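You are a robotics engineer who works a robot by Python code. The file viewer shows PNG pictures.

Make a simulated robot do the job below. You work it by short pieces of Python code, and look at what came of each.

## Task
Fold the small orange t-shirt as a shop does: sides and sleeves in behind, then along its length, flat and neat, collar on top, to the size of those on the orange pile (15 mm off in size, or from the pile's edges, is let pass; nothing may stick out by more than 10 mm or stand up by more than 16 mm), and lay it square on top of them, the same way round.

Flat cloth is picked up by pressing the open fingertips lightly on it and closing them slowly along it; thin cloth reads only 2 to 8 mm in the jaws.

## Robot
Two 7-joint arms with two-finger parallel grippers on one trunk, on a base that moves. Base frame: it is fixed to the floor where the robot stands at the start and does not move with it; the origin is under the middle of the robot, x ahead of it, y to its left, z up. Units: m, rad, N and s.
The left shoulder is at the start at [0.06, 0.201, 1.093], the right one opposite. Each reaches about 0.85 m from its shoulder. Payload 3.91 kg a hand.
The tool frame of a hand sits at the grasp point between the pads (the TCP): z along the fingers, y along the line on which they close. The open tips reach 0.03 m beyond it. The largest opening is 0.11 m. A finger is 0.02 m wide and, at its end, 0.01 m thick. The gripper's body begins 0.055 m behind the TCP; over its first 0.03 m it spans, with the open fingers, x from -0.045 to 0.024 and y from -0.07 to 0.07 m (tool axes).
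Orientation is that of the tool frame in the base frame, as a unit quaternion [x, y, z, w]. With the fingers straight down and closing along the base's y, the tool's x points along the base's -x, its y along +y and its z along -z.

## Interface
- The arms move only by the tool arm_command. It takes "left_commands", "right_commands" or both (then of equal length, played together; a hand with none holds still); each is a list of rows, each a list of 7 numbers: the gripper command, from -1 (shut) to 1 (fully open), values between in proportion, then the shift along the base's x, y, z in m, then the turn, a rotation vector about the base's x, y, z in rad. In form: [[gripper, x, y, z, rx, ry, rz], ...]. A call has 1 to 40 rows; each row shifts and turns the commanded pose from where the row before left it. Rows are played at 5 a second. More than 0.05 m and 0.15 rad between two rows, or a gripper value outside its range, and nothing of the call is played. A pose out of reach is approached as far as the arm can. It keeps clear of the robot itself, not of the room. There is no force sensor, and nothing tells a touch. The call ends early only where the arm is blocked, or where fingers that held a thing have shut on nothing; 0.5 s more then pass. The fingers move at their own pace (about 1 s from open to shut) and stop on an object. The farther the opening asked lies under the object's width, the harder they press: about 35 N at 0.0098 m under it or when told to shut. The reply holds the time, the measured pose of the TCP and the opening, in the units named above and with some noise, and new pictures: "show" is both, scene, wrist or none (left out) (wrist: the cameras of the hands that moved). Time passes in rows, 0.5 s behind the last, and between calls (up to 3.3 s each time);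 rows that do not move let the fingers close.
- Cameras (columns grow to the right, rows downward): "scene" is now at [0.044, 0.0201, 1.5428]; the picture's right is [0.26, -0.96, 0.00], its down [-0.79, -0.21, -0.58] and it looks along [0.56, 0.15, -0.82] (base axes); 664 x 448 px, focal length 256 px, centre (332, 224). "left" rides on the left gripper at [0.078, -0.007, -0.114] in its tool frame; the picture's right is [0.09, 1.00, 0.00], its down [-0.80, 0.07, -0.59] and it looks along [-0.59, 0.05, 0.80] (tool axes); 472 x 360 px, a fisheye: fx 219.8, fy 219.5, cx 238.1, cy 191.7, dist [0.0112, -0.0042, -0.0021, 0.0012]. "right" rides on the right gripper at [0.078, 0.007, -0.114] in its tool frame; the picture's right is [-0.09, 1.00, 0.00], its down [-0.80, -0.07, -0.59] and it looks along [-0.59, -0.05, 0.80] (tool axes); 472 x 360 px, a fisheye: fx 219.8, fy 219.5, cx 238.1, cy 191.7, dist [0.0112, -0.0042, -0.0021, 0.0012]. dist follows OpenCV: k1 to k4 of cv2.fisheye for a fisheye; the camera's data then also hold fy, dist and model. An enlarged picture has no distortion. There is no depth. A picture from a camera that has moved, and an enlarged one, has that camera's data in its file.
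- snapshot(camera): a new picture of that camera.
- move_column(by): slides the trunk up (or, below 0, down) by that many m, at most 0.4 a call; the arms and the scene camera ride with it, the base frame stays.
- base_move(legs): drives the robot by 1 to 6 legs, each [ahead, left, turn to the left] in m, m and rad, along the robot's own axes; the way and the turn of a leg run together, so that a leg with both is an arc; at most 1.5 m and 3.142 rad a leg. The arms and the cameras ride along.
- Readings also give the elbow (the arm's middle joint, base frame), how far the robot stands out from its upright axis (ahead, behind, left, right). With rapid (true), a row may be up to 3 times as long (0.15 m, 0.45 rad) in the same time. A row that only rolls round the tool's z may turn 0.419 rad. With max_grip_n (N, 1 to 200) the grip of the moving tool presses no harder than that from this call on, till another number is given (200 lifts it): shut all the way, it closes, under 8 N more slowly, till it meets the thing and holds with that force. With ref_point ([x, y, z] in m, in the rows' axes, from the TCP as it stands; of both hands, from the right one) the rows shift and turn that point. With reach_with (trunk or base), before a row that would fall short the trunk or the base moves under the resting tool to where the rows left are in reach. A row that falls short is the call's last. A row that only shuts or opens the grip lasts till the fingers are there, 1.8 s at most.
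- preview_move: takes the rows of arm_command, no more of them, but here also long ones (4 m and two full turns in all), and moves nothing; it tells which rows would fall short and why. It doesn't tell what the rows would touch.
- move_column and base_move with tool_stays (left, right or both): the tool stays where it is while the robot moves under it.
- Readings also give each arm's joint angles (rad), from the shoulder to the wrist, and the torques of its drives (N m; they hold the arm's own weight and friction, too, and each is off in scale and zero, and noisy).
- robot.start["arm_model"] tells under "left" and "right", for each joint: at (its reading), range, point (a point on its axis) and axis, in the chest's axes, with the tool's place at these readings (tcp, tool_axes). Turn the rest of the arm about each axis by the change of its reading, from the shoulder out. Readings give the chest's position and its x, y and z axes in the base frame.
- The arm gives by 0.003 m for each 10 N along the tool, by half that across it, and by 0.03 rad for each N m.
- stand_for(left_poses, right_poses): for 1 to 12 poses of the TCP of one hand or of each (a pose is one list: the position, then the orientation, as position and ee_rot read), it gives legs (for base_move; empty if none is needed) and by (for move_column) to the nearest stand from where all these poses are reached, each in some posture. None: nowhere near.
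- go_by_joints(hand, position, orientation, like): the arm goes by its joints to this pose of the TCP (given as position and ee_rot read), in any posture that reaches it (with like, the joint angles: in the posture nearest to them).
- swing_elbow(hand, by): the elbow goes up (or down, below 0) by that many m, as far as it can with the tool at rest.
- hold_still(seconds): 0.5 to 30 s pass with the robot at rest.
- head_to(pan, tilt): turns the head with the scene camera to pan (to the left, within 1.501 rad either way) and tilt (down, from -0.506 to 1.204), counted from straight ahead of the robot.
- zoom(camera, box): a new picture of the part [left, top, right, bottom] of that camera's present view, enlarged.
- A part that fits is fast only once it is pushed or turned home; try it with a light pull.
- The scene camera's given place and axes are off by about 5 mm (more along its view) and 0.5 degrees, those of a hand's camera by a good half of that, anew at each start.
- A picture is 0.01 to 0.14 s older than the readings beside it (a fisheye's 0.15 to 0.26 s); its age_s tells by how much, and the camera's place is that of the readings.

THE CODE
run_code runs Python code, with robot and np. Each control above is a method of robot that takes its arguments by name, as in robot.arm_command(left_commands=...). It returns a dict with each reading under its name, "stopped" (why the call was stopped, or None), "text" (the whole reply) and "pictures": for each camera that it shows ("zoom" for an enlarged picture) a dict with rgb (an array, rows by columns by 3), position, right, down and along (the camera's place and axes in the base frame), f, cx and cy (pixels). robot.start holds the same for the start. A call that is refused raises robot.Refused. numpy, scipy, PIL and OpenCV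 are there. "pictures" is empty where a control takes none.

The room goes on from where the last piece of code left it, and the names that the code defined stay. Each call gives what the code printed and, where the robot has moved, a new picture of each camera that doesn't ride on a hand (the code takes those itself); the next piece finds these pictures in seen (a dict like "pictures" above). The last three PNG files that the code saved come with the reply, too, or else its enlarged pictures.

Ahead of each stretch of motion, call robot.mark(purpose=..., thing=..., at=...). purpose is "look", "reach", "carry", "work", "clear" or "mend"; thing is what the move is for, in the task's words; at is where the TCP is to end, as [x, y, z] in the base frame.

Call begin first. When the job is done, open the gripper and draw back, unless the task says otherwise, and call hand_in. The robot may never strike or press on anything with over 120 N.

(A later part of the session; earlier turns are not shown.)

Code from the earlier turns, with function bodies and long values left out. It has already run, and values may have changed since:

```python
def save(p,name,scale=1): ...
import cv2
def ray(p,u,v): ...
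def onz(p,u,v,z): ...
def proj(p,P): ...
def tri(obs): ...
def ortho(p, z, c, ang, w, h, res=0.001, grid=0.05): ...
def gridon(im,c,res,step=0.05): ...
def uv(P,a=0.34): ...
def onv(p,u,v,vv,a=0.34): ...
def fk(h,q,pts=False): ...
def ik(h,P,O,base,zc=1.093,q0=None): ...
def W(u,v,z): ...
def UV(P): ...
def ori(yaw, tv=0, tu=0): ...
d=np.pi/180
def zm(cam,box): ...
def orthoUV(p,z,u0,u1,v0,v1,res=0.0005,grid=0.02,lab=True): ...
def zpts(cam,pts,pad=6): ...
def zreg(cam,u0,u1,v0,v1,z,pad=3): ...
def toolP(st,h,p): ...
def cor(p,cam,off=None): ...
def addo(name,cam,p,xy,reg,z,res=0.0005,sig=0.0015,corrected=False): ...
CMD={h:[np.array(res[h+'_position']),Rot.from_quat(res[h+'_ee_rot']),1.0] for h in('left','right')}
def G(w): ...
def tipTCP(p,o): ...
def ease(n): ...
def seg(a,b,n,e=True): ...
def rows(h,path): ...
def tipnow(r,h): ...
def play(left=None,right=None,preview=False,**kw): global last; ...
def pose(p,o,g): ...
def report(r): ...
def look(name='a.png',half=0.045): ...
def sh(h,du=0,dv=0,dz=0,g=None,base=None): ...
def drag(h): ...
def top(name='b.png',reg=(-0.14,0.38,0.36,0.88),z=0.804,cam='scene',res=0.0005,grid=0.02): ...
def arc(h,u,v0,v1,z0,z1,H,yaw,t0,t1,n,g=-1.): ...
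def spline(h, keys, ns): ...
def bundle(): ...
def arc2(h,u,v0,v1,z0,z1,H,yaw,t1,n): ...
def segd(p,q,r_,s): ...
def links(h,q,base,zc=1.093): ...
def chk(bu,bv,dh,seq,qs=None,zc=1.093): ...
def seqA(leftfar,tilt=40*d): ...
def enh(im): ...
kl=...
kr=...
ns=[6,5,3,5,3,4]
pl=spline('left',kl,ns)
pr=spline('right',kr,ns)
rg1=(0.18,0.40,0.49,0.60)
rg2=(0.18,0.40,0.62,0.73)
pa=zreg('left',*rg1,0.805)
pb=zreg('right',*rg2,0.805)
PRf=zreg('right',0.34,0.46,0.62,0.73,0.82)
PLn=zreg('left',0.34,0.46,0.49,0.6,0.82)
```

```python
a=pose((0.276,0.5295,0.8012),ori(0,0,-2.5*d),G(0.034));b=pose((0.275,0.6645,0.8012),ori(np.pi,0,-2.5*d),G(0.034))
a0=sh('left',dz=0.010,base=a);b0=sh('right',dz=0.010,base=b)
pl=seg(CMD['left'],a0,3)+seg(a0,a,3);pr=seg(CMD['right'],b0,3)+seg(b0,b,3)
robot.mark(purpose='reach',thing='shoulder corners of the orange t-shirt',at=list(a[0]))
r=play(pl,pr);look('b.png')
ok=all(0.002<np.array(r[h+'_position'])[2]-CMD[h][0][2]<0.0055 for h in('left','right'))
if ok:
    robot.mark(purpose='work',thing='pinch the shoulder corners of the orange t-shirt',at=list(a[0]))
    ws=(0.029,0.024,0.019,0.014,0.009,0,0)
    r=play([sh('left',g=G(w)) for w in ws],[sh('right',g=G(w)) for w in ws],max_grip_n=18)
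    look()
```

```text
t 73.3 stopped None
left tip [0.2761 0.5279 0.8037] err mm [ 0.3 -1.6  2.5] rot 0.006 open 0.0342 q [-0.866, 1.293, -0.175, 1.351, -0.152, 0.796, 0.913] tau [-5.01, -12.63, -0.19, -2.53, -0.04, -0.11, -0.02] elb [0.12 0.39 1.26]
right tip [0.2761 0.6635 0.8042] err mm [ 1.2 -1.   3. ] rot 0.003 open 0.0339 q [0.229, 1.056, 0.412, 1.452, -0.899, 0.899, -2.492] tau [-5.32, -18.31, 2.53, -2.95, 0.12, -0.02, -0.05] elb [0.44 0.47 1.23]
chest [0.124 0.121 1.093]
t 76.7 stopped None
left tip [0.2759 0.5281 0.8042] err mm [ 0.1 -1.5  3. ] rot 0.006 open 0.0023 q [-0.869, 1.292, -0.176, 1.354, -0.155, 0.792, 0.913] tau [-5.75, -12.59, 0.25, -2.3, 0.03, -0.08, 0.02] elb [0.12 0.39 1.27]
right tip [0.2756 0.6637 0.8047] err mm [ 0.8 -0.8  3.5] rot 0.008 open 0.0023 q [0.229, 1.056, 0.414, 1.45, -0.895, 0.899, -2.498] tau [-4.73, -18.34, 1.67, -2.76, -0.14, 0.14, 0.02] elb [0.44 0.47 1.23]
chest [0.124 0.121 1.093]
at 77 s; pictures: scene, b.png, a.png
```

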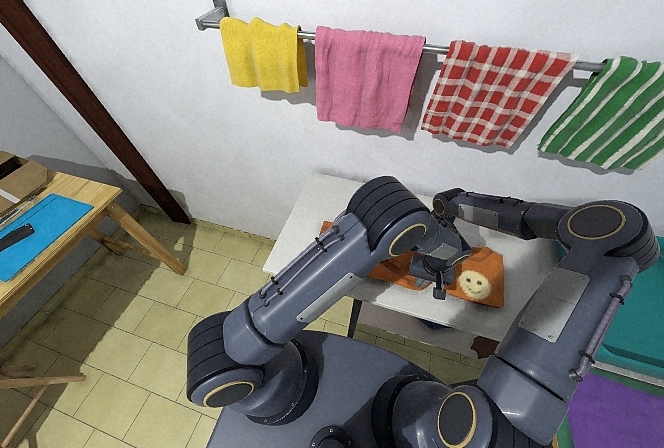

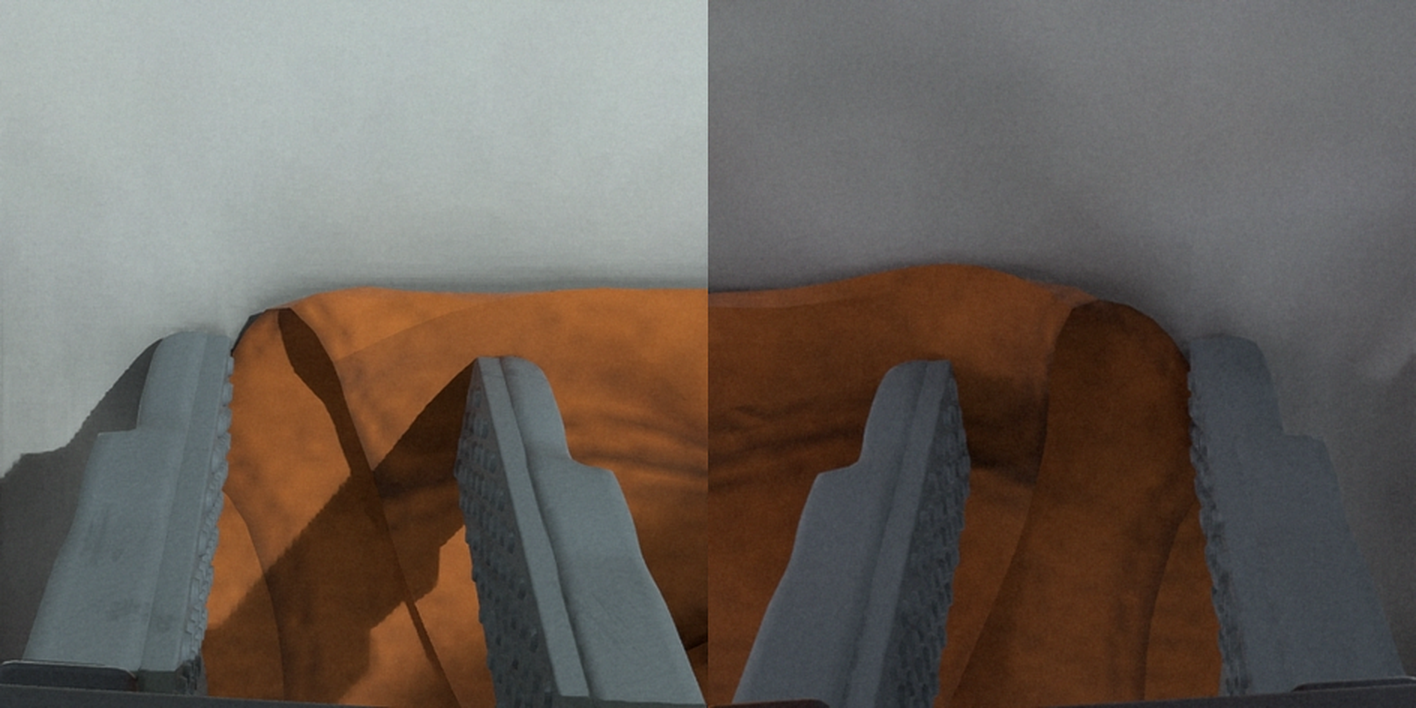

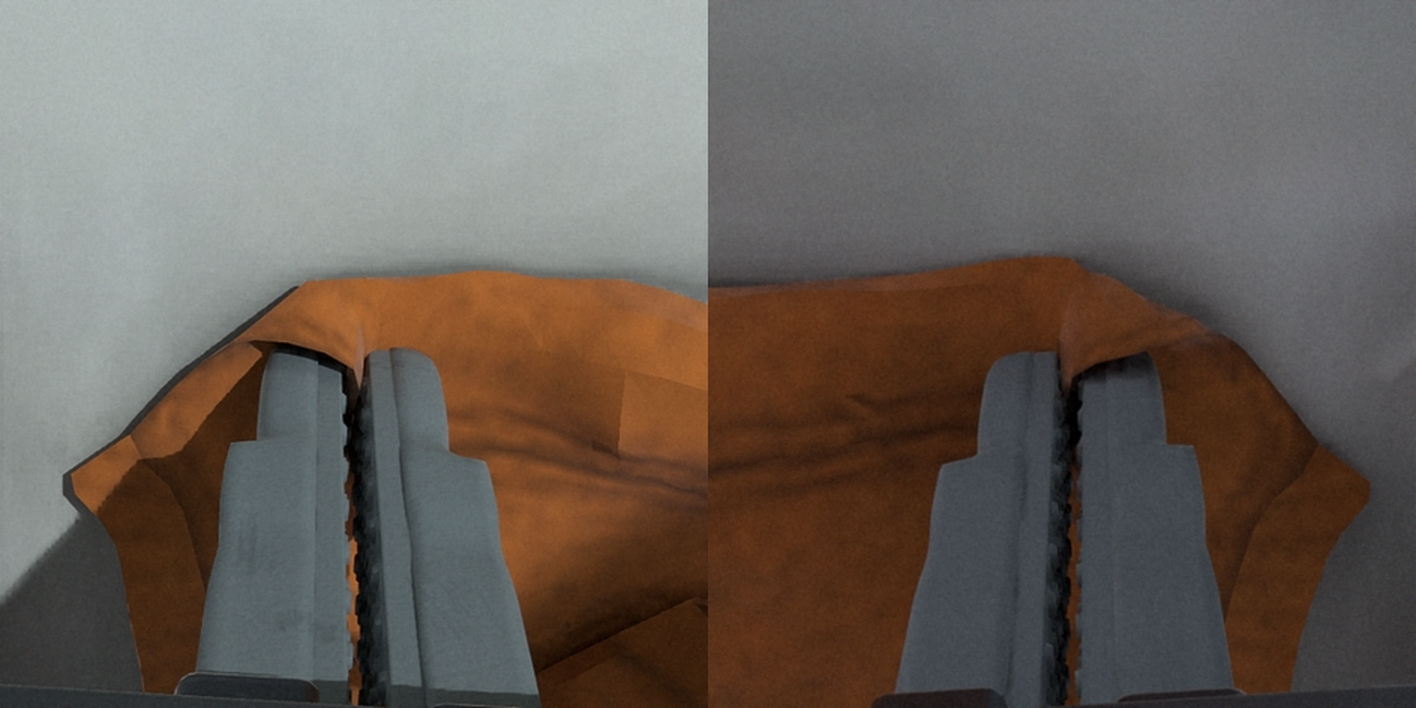

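```python
rg1=(0.2,0.36,0.49,0.60);rg2=(0.2,0.36,0.61,0.72)
pa=zreg('left',*rg1,0.804);pb=zreg('right',*rg2,0.804)
save(np.vstack([orthoUV(cor(pb,'right'),0.804,*rg2,res=0.00025,grid=0.01),orthoUV(cor(pa,'left'),0.804,*rg1,res=0.00025,grid=0.01)]),'c.png')
T6=top(reg=(-0.14,0.38,0.46,0.76))
def arcU(u0,u1,v,z0,z1,H,yaw,tu0,tu1,tv1,n):
    out=[]
    for s in ease(n):
        th=np.pi*s
        out.append(pose(((u0+u1)/2-(u1-u0)/2*np.cos(th),v,z0+(z1-z0)*s+H*np.sin(th)),ori(yaw,tv1*s,tu0+(tu1-tu0)*min(1,s*1.25)),-1.))
    return out
for tu1,tv1 in((30,8),(35,12),(40,15)):
    pl=arcU(0.276,-0.033,0.5295,0.805,0.824,0.105,0,-2.5*d,tu1*d,tv1*d,24)
    pr=arcU(0.275,-0.034,0.6645,0.805,0.824,0.105,np.pi,-2.5*d,tu1*d,tv1*d,24)
    play(pl,pr,preview=True)
    chk(0.124,0.121,0,[(pl[i],pr[i]) for i in(6,12,18,23)],qs={'left':last['left_joint angles'],'right':last['right_joint angles']})
```

```text
left_commands 24 max step 0.027 0.039
right_commands 24 max step 0.027 0.039
right hand would fall short: row 21, 24 (row 21: joint 4 at its end (1 is at the shoulder); short by 0.013 m and 0.0 rad; no clear posture reaches the last pose from here; it does with the base 0.0 m ahead and 0.2 to the left and the trunk moved by -0.15; with reach_with the robot looks for a place from which the rows are in reach)
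stand 0.124 0.121 0
[([-0.76, 0.97, -0.13, 1.65, -0.14, 0.65, 0.79], np.float64(0.0)), ([-0.01, 0.98, 0.39, 1.42, -0.92, 1.11, -2.32], np.float64(0.0))] clear [0.105, 0.135, 0.105, 0.343, 0.236]
[([-0.27, 0.6, 0.04, 2.01, -0.09, 0.46, 0.35], np.float64(0.0)), ([-0.42, 1.21, 0.34, 1.04, -0.93, 1.45, -2.15], np.float64(0.0))] clear [0.111, 0.135, 0.111, 0.36, 0.259]
[([0.46, 0.64, 0.35, 2.07, -0.03, 0.39, -0.21], np.float64(0.0)), ([-0.73, 1.81, 0.28, 0.08, -0.99, 1.8, -2.34], np.float64(0.001))] clear [0.097, 0.134, 0.091, 0.295, 0.24]
[([0.56, 0.76, 0.34, 2.05, -0.08, 0.3, -0.3], np.float64(0.0)), ([-0.74, 1.88, 0.29, 0.08, -1.0, 1.7, -2.28], np.float64(0.007))] clear [0.1, 0.125, 0.095, 0.289, 0.256]
left_commands 24 max step 0.027 0.045
right_commands 24 max step 0.027 0.045
right hand would fall short: row 19, 20, 22 (row 19: joint 4 at its end (1 is at the shoulder); short by 0.005 m and 0.0 rad; no clear posture reaches the last pose from here; it does with the base 0.0 m ahead and 0.2 to the left and the trunk moved by -0.15; it does with the tool turned by [0.105, -0.419, 0.297] rad about the base axes; with reach_with the robot looks for a place from which the rows are in reach)
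stand 0.124 0.121 0
[([-0.75, 0.96, -0.12, 1.68, -0.15, 0.6, 0.79], np.float64(0.0)), ([-0.03, 0.98, 0.37, 1.43, -0.94, 1.11, -2.29], np.float64(0.0))] clear [0.106, 0.135, 0.106, 0.342, 0.237]
[([-0.16, 0.59, 0.13, 2.05, -0.1, 0.39, 0.31], np.float64(0.0)), ([-0.46, 1.23, 0.31, 1.04, -0.97, 1.47, -2.11], np.float64(0.0))] clear [0.112, 0.135, 0.112, 0.357, 0.261]
[([0.67, 0.69, 0.52, 2.09, -0.08, 0.36, -0.28], np.float64(0.0)), ([-0.76, 1.83, 0.25, 0.08, -1.03, 1.81, -2.3], np.float64(0.004))] clear [0.099, 0.13, 0.09, 0.287, 0.249]
[([0.75, 0.82, 0.49, 2.07, -0.14, 0.27, -0.37], np.float64(0.0)), ([-0.77, 1.91, 0.24, 0.08, -1.04, 1.71, -2.23], np.float64(0.01))] clear [0.101, 0.122, 0.094, 0.28, 0.265]
left_commands 24 max step 0.027 0.052
right_commands 24 max step 0.027 0.052
right hand would fall short: row 18, 19, 20, 22 (row 18: joint 4 at its end (1 is at the shoulder); short by 0.005 m and 0.017 rad; no clear posture reaches the last pose from here; it does with the base 0.0 m ahead and 0.2 to the left and the trunk moved by -0.15; with reach_with the robot looks for a place from which the rows are in reach)
stand 0.124 0.121 0
[([-0.74, 0.94, -0.11, 1.7, -0.15, 0.56, 0.78], np.float64(0.0)), ([-0.05, 0.98, 0.36, 1.44, -0.96, 1.11, -2.27], np.float64(0.0))] clear [0.107, 0.135, 0.107, 0.341, 0.238]
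[([-0.03, 0.59, 0.23, 2.09, -0.11, 0.33, 0.26], np.float64(0.0)), ([-0.49, 1.25, 0.29, 1.02, -0.99, 1.5, -2.08], np.float64(0.0))] clear [0.113, 0.135, 0.112, 0.355, 0.262]
[([0.85, 0.76, 0.66, 2.09, -0.13, 0.36, -0.34], np.float64(0.0)), ([-0.78, 1.86, 0.2, 0.08, -1.06, 1.83, -2.27], np.float64(0.008))] clear [0.1, 0.124, 0.088, 0.279, 0.26]
[([0.92, 0.89, 0.62, 2.06, -0.2, 0.29, -0.44], np.float64(0.0)), ([-0.79, 1.93, 0.18, 0.08, -1.05, 1.73, -2.18], np.float64(0.015))] clear [0.103, 0.116, 0.092, 0.271, 0.277]
at 77 s; pictures: scene, c.png, b.png
```

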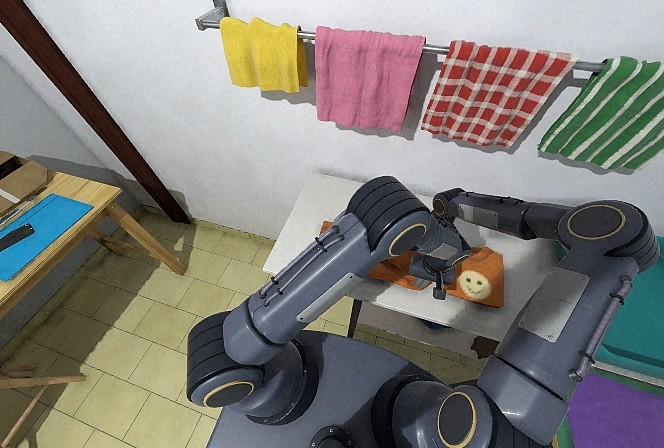

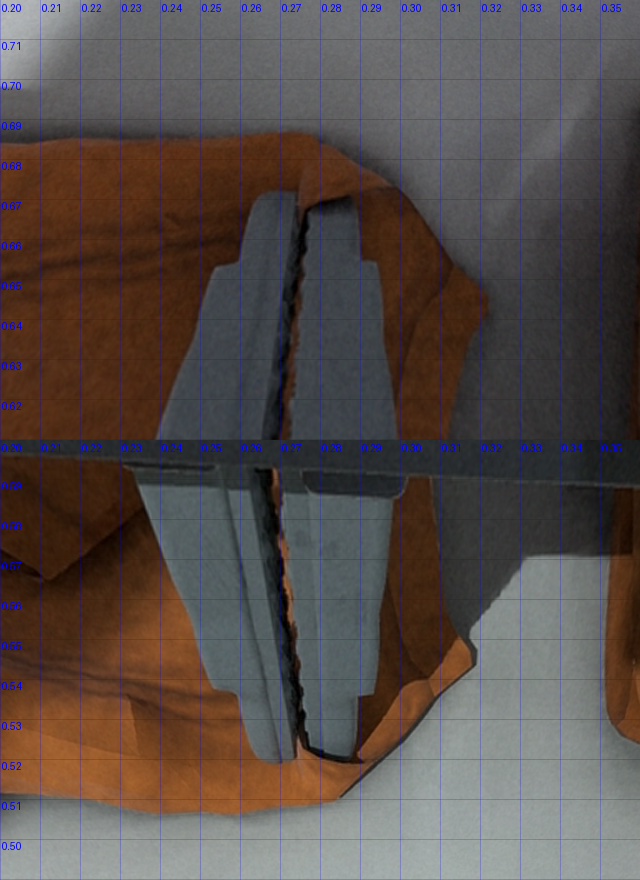

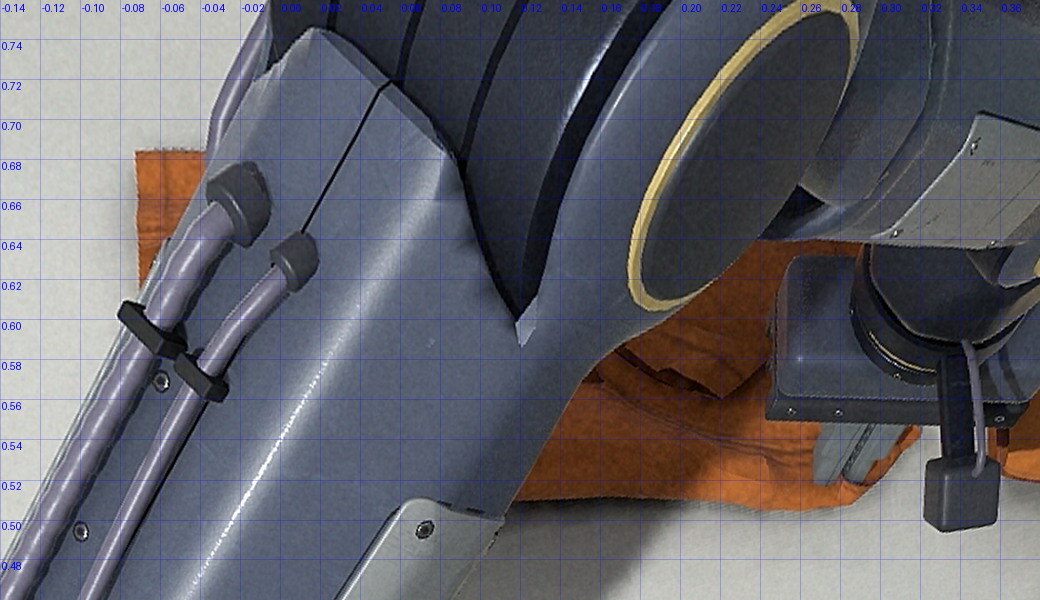

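```python
pl=arcU(0.276,-0.035,0.5295,0.805,0.824,0.105,0,-2.5*d,35*d,4*d,24)
pr=arcU(0.275,-0.036,0.6645,0.805,0.824,0.105,np.pi,-2.5*d,35*d,4*d,24)
ex=(pose((-0.085,0.5295,0.835),ori(0,4*d,25*d),-1),pose((-0.085,0.6645,0.835),ori(np.pi,4*d,25*d),-1))
for bu,bv in((0.06,0.125),(0.04,0.125),(0.02,0.125)):
    chk(bu,bv,0,[(pl[i],pr[i]) for i in(0,6,12,18,23)]+[ex],qs={'left':last['left_joint angles'],'right':last['right_joint angles']})
```

```text
stand 0.06 0.125 0
[([-0.91, 1.38, -0.14, 1.14, -0.12, 0.91, 0.96], np.float64(0.0)), ([0.33, 1.0, 0.41, 1.47, -0.9, 0.91, -2.61], np.float64(0.0))] clear [0.099, 0.135, 0.099, 0.322, 0.202]
[([-0.82, 1.07, -0.09, 1.48, -0.11, 0.72, 0.85], np.float64(0.0)), ([0.1, 0.92, 0.38, 1.47, -0.93, 1.1, -2.41], np.float64(0.0))] clear [0.099, 0.135, 0.099, 0.338, 0.223]
[([-0.33, 0.69, 0.11, 1.94, -0.06, 0.46, 0.45], np.float64(0.0)), ([-0.33, 1.13, 0.33, 1.17, -0.96, 1.45, -2.18], np.float64(0.0))] clear [0.109, 0.135, 0.109, 0.362, 0.256]
[([0.41, 0.74, 0.43, 2.06, -0.06, 0.37, -0.06], np.float64(0.0)), ([-0.61, 1.6, 0.27, 0.54, -1.0, 1.73, -2.22], np.float64(0.0))] clear [0.106, 0.135, 0.104, 0.337, 0.251]
[([0.49, 0.86, 0.4, 2.03, -0.11, 0.3, -0.14], np.float64(0.0)), ([-0.64, 1.77, 0.26, 0.33, -1.0, 1.73, -2.26], np.float64(0.0))] clear [0.102, 0.135, 0.1, 0.321, 0.246]
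[([0.37, 0.71, 0.24, 2.05, -0.17, 0.35, -0.05], np.float64(0.0)), ([-0.68, 1.79, 0.33, 0.21, -0.95, 1.69, -2.29], np.float64(0.0))] clear [0.1, 0.135, 0.098, 0.307, 0.243]
stand 0.04 0.125 0
[([-0.93, 1.43, -0.14, 1.05, -0.12, 0.96, 0.97], np.float64(0.0)), ([0.37, 0.98, 0.41, 1.46, -0.89, 0.91, -2.65], np.float64(0.0))] clear [0.096, 0.135, 0.096, 0.322, 0.199]
[([-0.84, 1.11, -0.09, 1.41, -0.1, 0.75, 0.87], np.float64(0.0)), ([0.14, 0.9, 0.38, 1.48, -0.94, 1.09, -2.45], np.float64(0.0))] clear [0.097, 0.135, 0.097, 0.337, 0.218]
[([-0.38, 0.72, 0.11, 1.91, -0.07, 0.46, 0.5], np.float64(0.0)), ([-0.29, 1.1, 0.33, 1.22, -0.97, 1.43, -2.19], np.float64(0.0))] clear [0.109, 0.135, 0.109, 0.362, 0.256]
[([0.36, 0.76, 0.43, 2.06, -0.09, 0.34, 0.02], np.float64(0.0)), ([-0.57, 1.53, 0.27, 0.67, -1.0, 1.68, -2.18], np.float64(0.0))] clear [0.109, 0.135, 0.107, 0.344, 0.256]
[([0.44, 0.88, 0.4, 2.04, -0.14, 0.26, -0.06], np.float64(0.0)), ([-0.59, 1.68, 0.26, 0.52, -1.01, 1.67, -2.19], np.float64(0.0))] clear [0.107, 0.135, 0.106, 0.332, 0.254]
[([0.31, 0.73, 0.24, 2.06, -0.2, 0.32, 0.03], np.float64(0.0)), ([-0.61, 1.67, 0.33, 0.46, -0.96, 1.61, -2.21], np.float64(0.0))] clear [0.107, 0.135, 0.106, 0.325, 0.253]
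stand 0.02 0.125 0
[([-0.94, 1.48, -0.13, 0.94, -0.11, 1.02, 0.98], np.float64(0.0)), ([0.41, 0.97, 0.42, 1.45, -0.89, 0.92, -2.7], np.float64(0.0))] clear [0.094, 0.135, 0.094, 0.322, 0.195]
[([-0.86, 1.15, -0.08, 1.34, -0.1, 0.78, 0.89], np.float64(0.0)), ([0.18, 0.88, 0.38, 1.49, -0.94, 1.08, -2.48], np.float64(0.0))] clear [0.095, 0.135, 0.095, 0.335, 0.213]
[([-0.42, 0.76, 0.1, 1.87, -0.07, 0.46, 0.55], np.float64(0.0)), ([-0.25, 1.06, 0.33, 1.27, -0.98, 1.4, -2.2], np.float64(0.0))] clear [0.108, 0.135, 0.108, 0.361, 0.254]
[([0.3, 0.78, 0.43, 2.05, -0.12, 0.3, 0.09], np.float64(0.0)), ([-0.53, 1.48, 0.26, 0.78, -1.01, 1.64, -2.15], np.float64(0.0))] clear [0.111, 0.135, 0.11, 0.348, 0.259]
[([0.38, 0.9, 0.4, 2.04, -0.17, 0.23, 0.01], np.float64(0.0)), ([-0.55, 1.61, 0.26, 0.66, -1.02, 1.62, -2.15], np.float64(0.0))] clear [0.111, 0.135, 0.11, 0.338, 0.258]
[([0.25, 0.75, 0.23, 2.06, -0.22, 0.29, 0.1], np.float64(0.0)), ([-0.57, 1.59, 0.33, 0.61, -0.97, 1.56, -2.16], np.float64(0.0))] clear [0.111, 0.135, 0.11, 0.333, 0.258]
at 77 s; pictures: none, as the robot has not moved
```

```python
PLa,PRa=pl,pr
play(PLa[:12],PRa[:12],preview=True)
robot.mark(purpose='work',thing='fold the orange t-shirt along its length',at=list(PLa[-1][0]))
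r=play(PLa[:12],PRa[:12]);look(half=0.12)
save(zreg('scene',-0.1,0.3,0.46,0.8,0.84),'b.png',1.5)
```

```text
left_commands 12 max step 0.027 0.044
right_commands 12 max step 0.027 0.044
every row is in reach
t 80.4 stopped None
left tip [0.1207 0.5276 0.9209] err mm [ 0.2 -1.9  1.4] rot 0.003 open 0.0023 q [-0.314, 0.635, 0.056, 1.963, -0.059, 0.508, 0.389] tau [-5.7, -9.24, 2.27, -2.66, 0.15, -0.2, 0.01] elb [-0.11  0.37  1.37]
right tip [0.119  0.6628 0.9208] err mm [-0.5 -1.7  1.3] rot 0.003 open 0.0023 q [-0.37, 1.175, 0.351, 1.087, -0.929, 1.473, -2.18] tau [-6.59, -23.63, 2.29, -5.69, -0.33, 0.17, 0.01] elb [0.26 0.47 1.25]
chest [0.122 0.121 1.092]
at 81 s; pictures: scene, a.png, b.png
```

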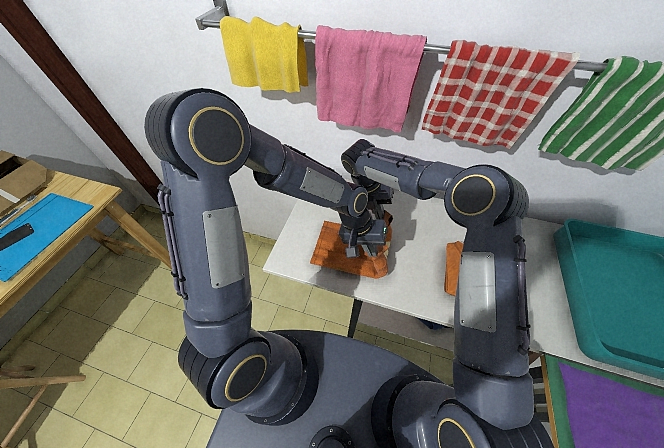

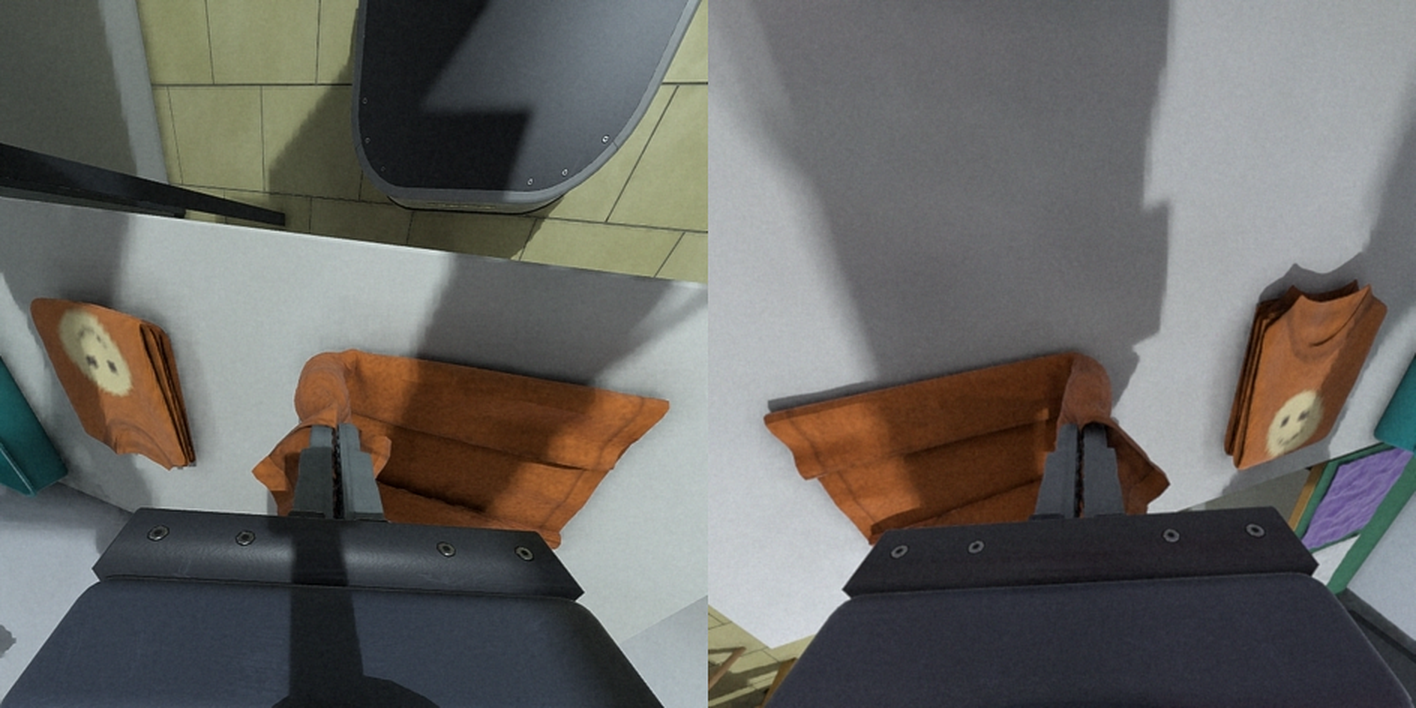

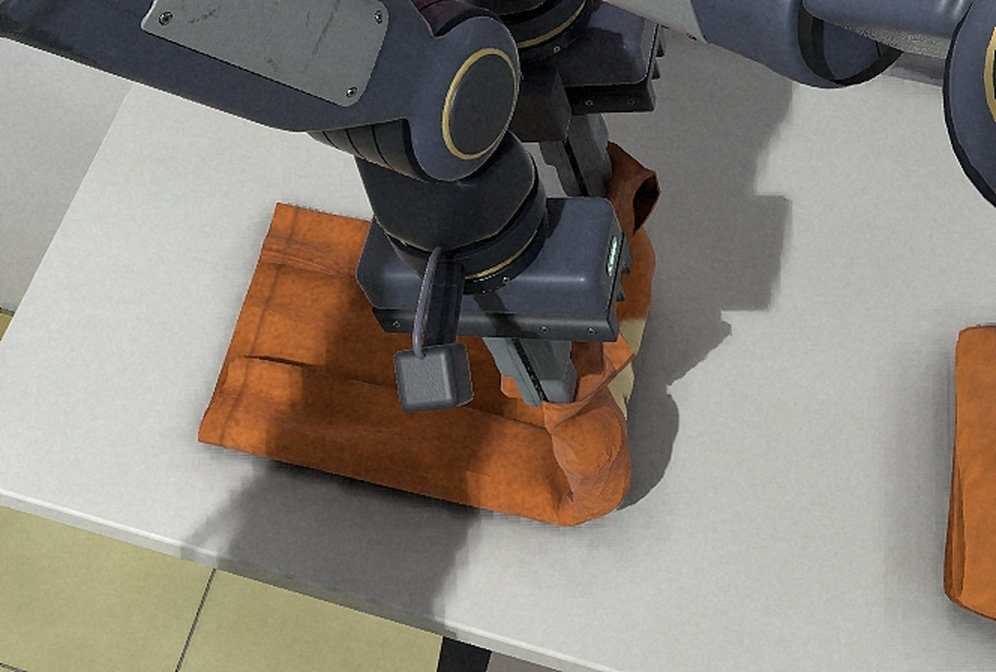

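```python
r=robot.base_move(legs=[[0.003,0.09,0]],tool_stays='both');last=r;report(r)
pa=zreg('left',0.0,0.2,0.5,0.7,0.86);pb=zreg('right',0.0,0.2,0.5,0.7,0.86)
save(np.hstack([enh(pa['rgb']),enh(pb['rgb'])]),'a.png',1.6)
save(zreg('scene',-0.1,0.3,0.46,0.8,0.84),'b.png',1.5)
T7=top('c.png',reg=(-0.14,0.24,0.46,0.76))
```

```text
t 83.1 stopped None
left tip [0.1213 0.5277 0.9211] err mm [ 0.8 -1.8  1.6] rot 0.003 open 0.0023 q [-0.541, 0.775, 0.026, 1.826, -0.044, 0.506, 0.579] tau [-5.95, -10.95, 2.23, -2.76, 0.1, -0.21, 0.04] elb [-0.14  0.38  1.36]
right tip [0.1195 0.6631 0.9203] err mm [-0.  -1.3  0.8] rot 0.005 open 0.0023 q [-0.215, 1.011, 0.321, 1.321, -0.955, 1.356, -2.225] tau [-6.5, -22.04, 2.43, -5.87, -0.31, 0.19, -0.01] elb [0.24 0.46 1.28]
chest [0.033 0.124 1.092]
at 83 s; pictures: scene, a.png, b.png, c.png
```

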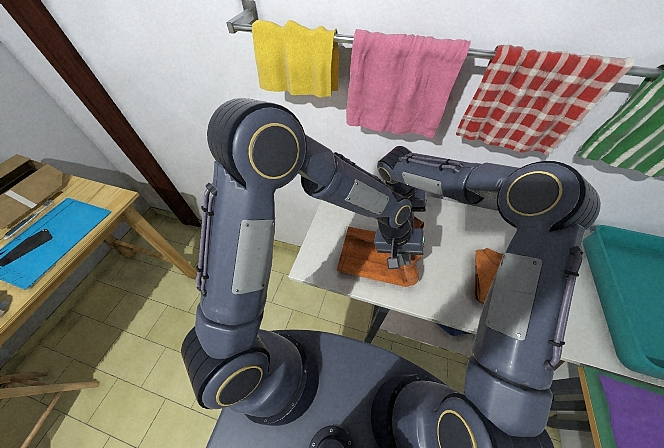

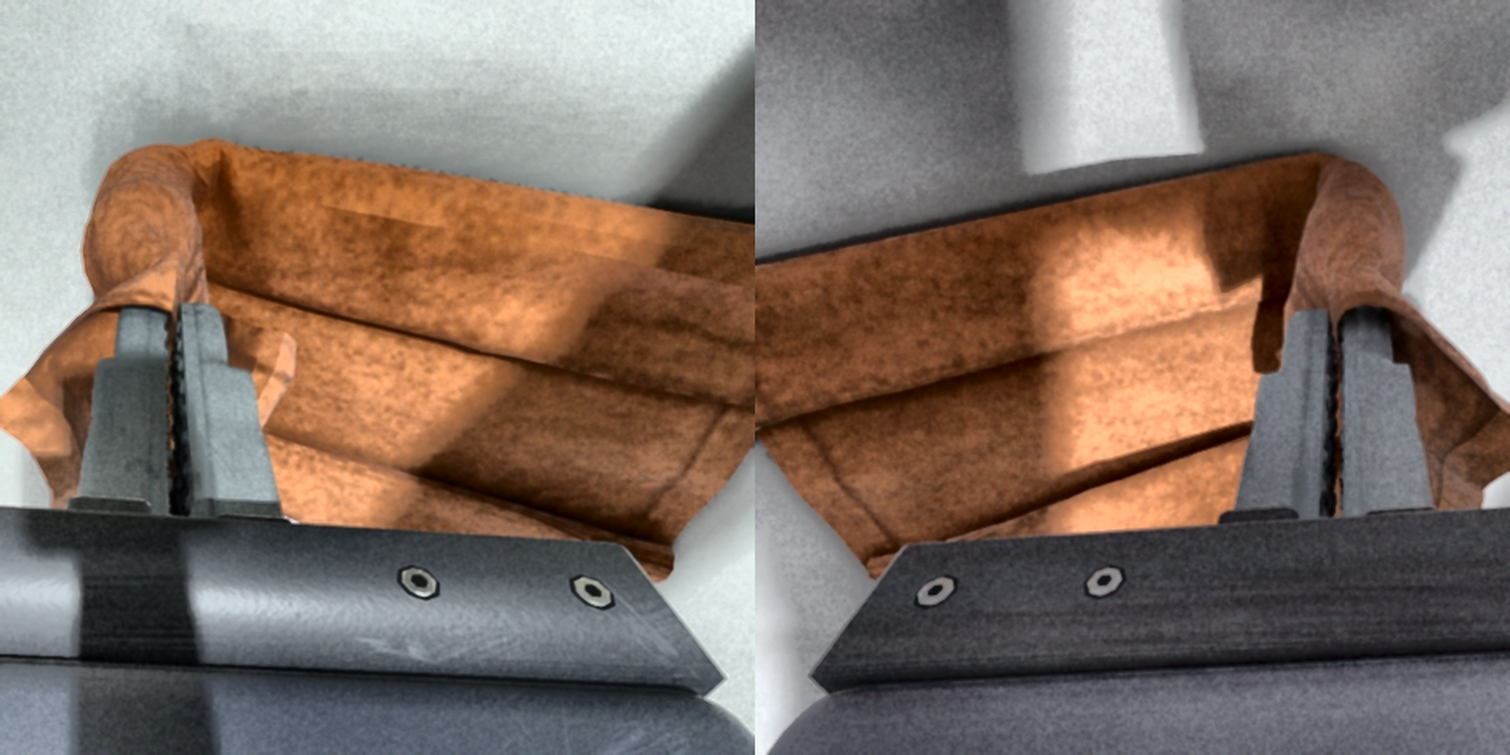

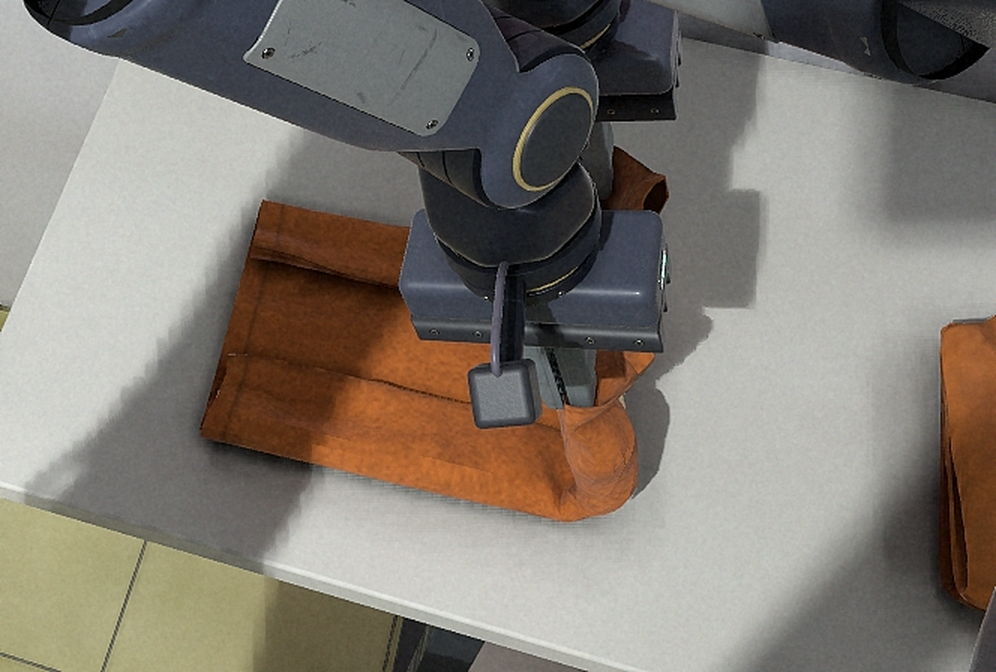

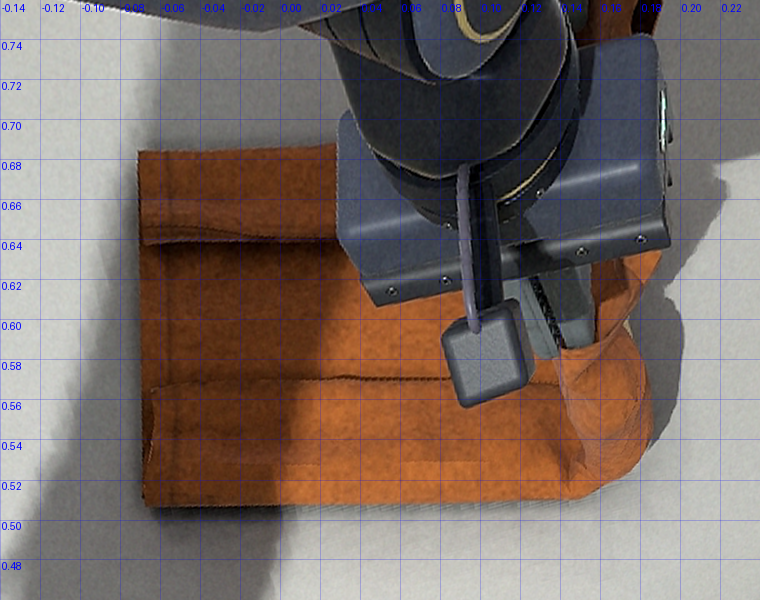

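```python
def curk(h,yaw,tv,tu,w):
    p=UV(CMD[h][0]+CMD[h][1].apply([0,0,0.0295]));return (p[0],p[1],p[2],yaw,tv,tu,w)
tu0=(-2.5+37.5*0.625)*d
kl=[curk('left',0,2*d,tu0,0),(0.06,0.5295,0.922,0,3*d,29*d,0),(0.016,0.5295,0.903,0,3*d,34*d,0),(-0.012,0.5295,0.870,0,3*d,37*d,0),(-0.027,0.5295,0.843,0,2*d,38*d,0),(-0.034,0.5295,0.825,0,2*d,38*d,0)]
kr=[curk('right',np.pi,2*d,tu0,0)]+[(k[0]-0.002,0.6645,k[2],np.pi,k[4],k[5],0) for k in kl[1:]]
ns=[4,3,3,3,3]
pl=spline('left',kl,ns);pr=spline('right',kr,ns)
play(pl,pr,preview=True)
robot.mark(purpose='work',thing='fold the orange t-shirt along its length',at=list(pl[-1][0]))
r=play(pl,pr);look(half=0.09)
save(zreg('scene',-0.1,0.2,0.48,0.72,0.82),'b.png',1.5)
T7=top('c.png',reg=(-0.14,0.24,0.46,0.76),z=0.81)
```

```text
left_commands 16 max step 0.018 0.038
right_commands 16 max step 0.018 0.038
every row is in reach
t 87.3 stopped None
left tip [-0.0343  0.5276  0.8265] err mm [-0.2 -1.9  1.6] rot 0.002 open 0.0023 q [0.431, 0.89, 0.405, 2.014, 0.002, 0.304, -0.19] tau [-6.53, -11.06, 4.57, -0.16, 0.21, 0.08, 0.07] elb [-0.35  0.42  1.25]
right tip [-0.0366  0.6631  0.8257] err mm [-0.6 -1.4  0.8] rot 0.002 open 0.0023 q [-0.599, 1.702, 0.211, 0.468, -0.983, 1.723, -2.239] tau [-6.49, -26.87, 0.57, -6.19, -0.53, 0.33, 0.01] elb [0.04 0.46 1.12]
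chest [0.031 0.124 1.092]
at 88 s; pictures: scene, a.png, b.png, c.png
```

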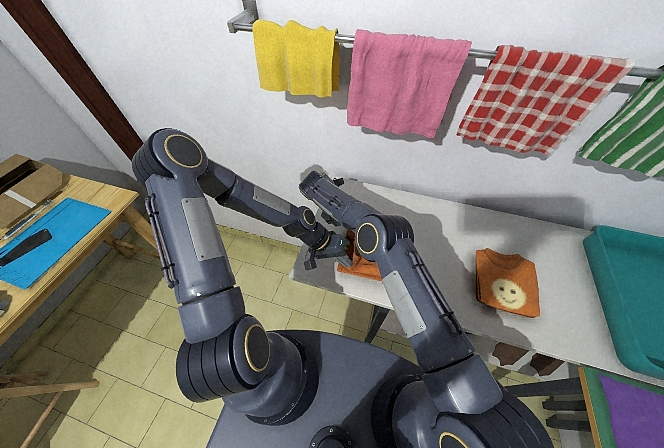

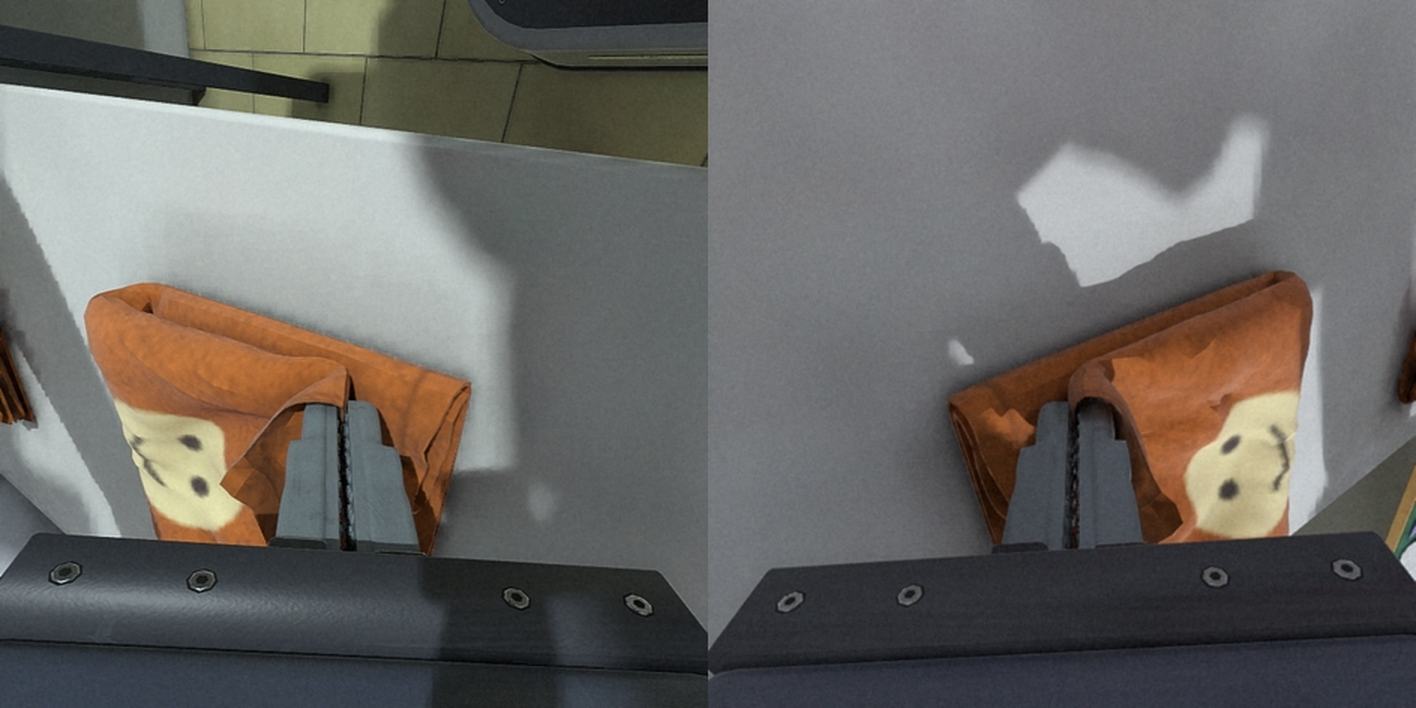

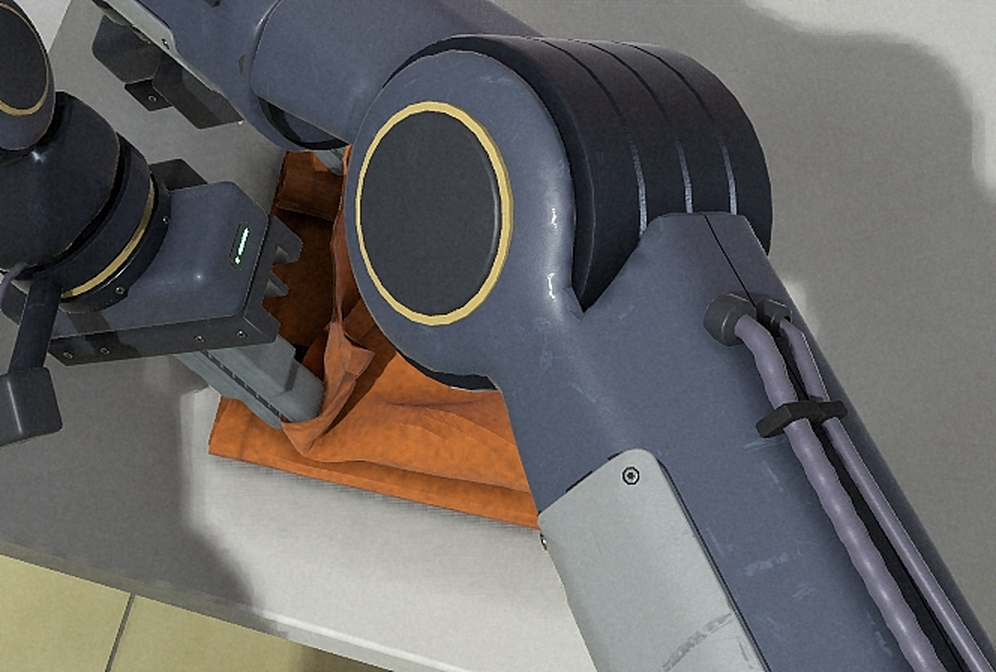

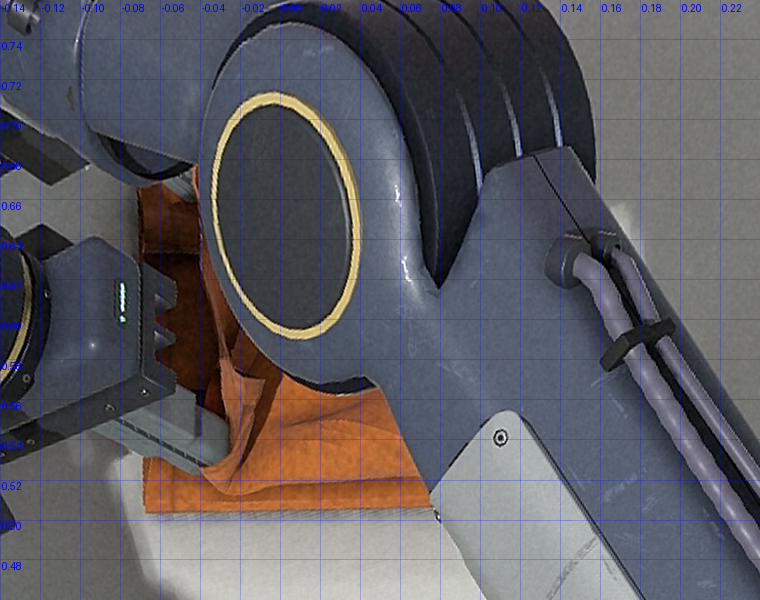

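```python
rg=(-0.09,0.17,0.48,0.72)
pa=zreg('left',-0.08,0.16,0.49,0.64,0.82);pb=zreg('right',-0.08,0.16,0.56,0.70,0.82)
print(UV(pa['position']),UV(pb['position']))
save(np.hstack([orthoUV(cor(pa,'left'),0.815,*rg,res=0.00035,grid=0.01),orthoUV(cor(pb,'right'),0.815,*rg,res=0.00035,grid=0.01)]),'c.png')
save(np.hstack([enh(pa['rgb']),enh(pb['rgb'])]),'a.png',1.7)
PP=zreg('scene',0.33,0.55,0.49,0.73,0.82);save(orthoUV(cor(PP,'scene'),0.828,0.33,0.55,0.49,0.73,res=0.0003,grid=0.01),'b.png')
```

```text
[-0.11712088  0.44534634  0.9417    ] [-0.118635    0.73718122  0.9447    ]
at 88 s; pictures: c.png, a.png, b.png
```

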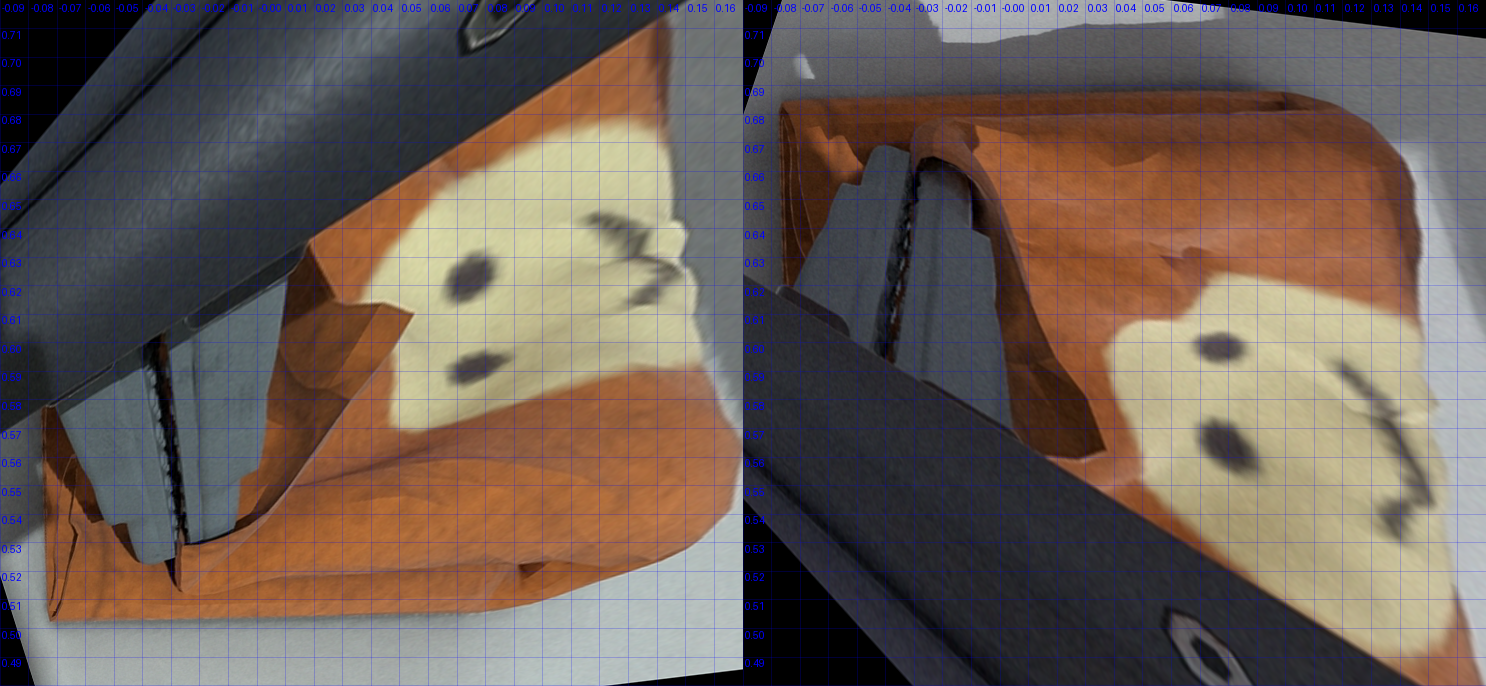

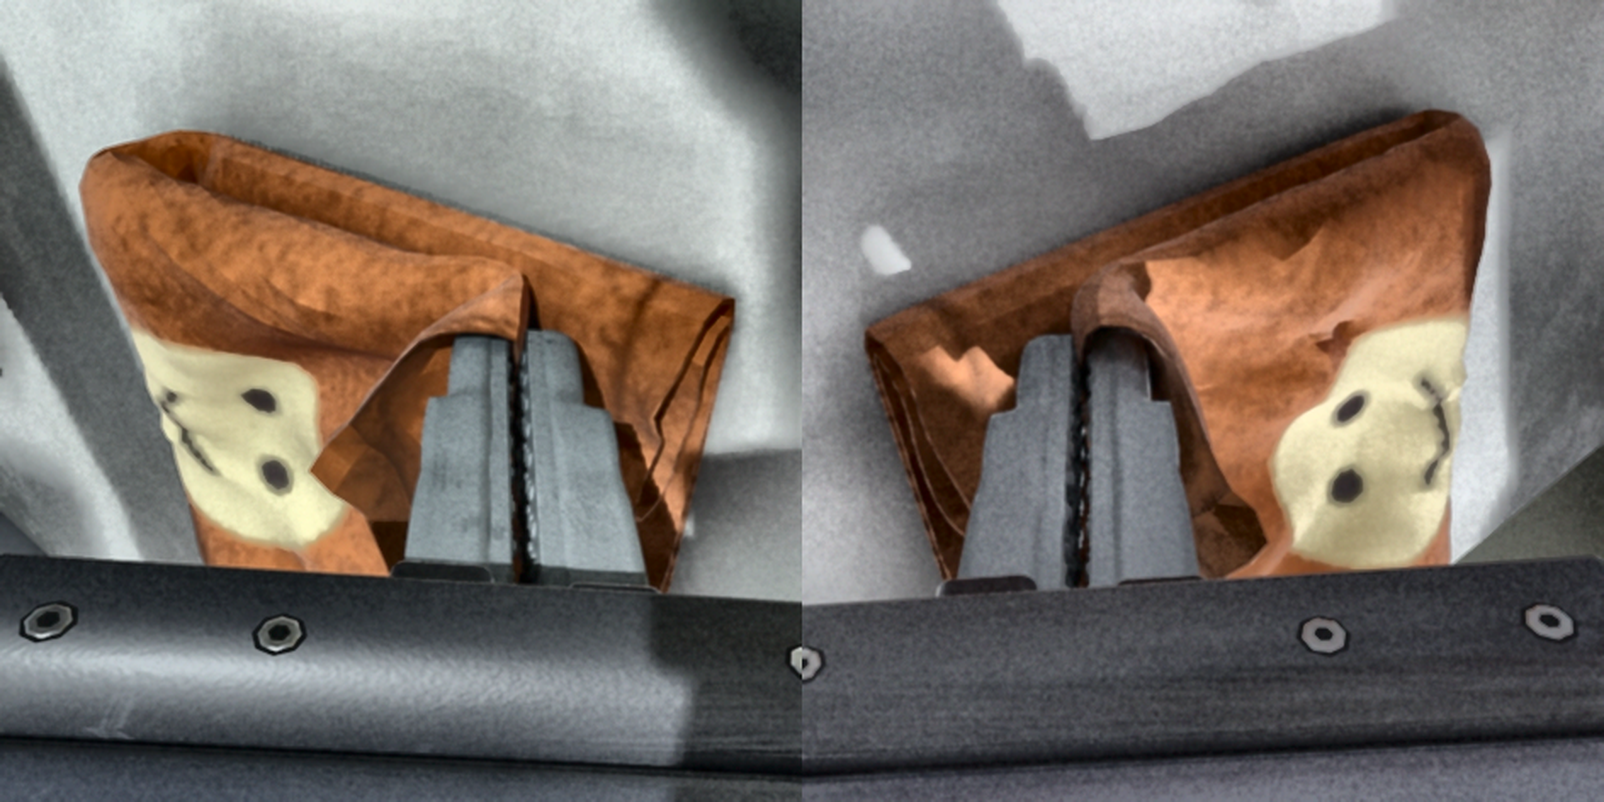

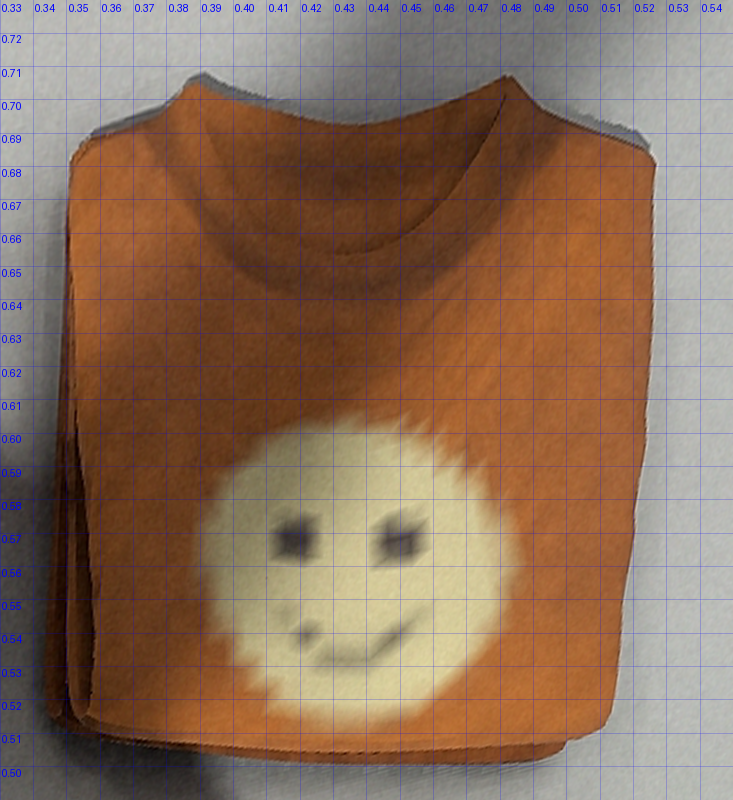

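```python
kl=[curk('left',0,2*d,38*d,0),(-0.035,0.5255,0.824,0,2*d,38*d,0),(-0.0355,0.5255,0.8245,0,2*d,38*d,0.013),(-0.037,0.5255,0.8245,0,2*d,38*d,0.013),(-0.085,0.5255,0.828,0,2*d,32*d,0.013),(-0.098,0.5255,0.845,0,2*d,22*d,0.013)]
kr=[curk('right',np.pi,2*d,38*d,0)]+[(k[0]-0.002,0.6685,k[2],np.pi,k[4],k[5],k[6]) for k in kl[1:]]
ns=[3,1,4,6,3]
pl=spline('left',kl,ns);pr=spline('right',kr,ns)
play(pl,pr,preview=True)
robot.mark(purpose='clear',thing='collar end of the orange t-shirt',at=list(pl[-1][0]))
r=play(pl,pr)
pa=zreg('left',-0.1,0.16,0.49,0.64,0.82);pb=zreg('right',-0.1,0.16,0.56,0.70,0.82)
save(np.hstack([pa['rgb'],pb['rgb']]),'a.png',1.7)
T7=top('c.png',reg=(-0.14,0.24,0.46,0.76),z=0.815)
```

```text
left_commands 17 max step 0.01 0.071
right_commands 17 max step 0.01 0.071
right hand would fall short: row 13 (row 13: joint 4 at its end (1 is at the shoulder); short by 0.01 m and 0.017 rad; another posture of the arm reaches the last pose; with reach_with the robot looks for a place from which the rows are in reach)
t 96.1 stopped None
left tip [-0.0782  0.5238  0.8284] err mm [ 14.4  -1.6 -19.4] rot 0.207 open 0.0133 q [0.461, 0.812, 0.351, 2.03, -0.031, 0.354, -0.206] tau [-6.19, -11.08, 4.04, -0.22, 0.21, 0.0, 0.04] elb [-0.35  0.4   1.28]
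right tip [-0.0701  0.6665  0.8271] err mm [ 24.   -1.8 -21.1] rot 0.227 open 0.0133 q [-0.672, 1.897, 0.29, 0.037, -1.035, 1.834, -2.402] tau [-6.58, -28.03, -0.5, -6.12, -0.49, 0.17, 0.05] elb [0.01 0.43 1.06]
chest [0.031 0.124 1.094]
at 96 s; pictures: scene, a.png, c.png
```

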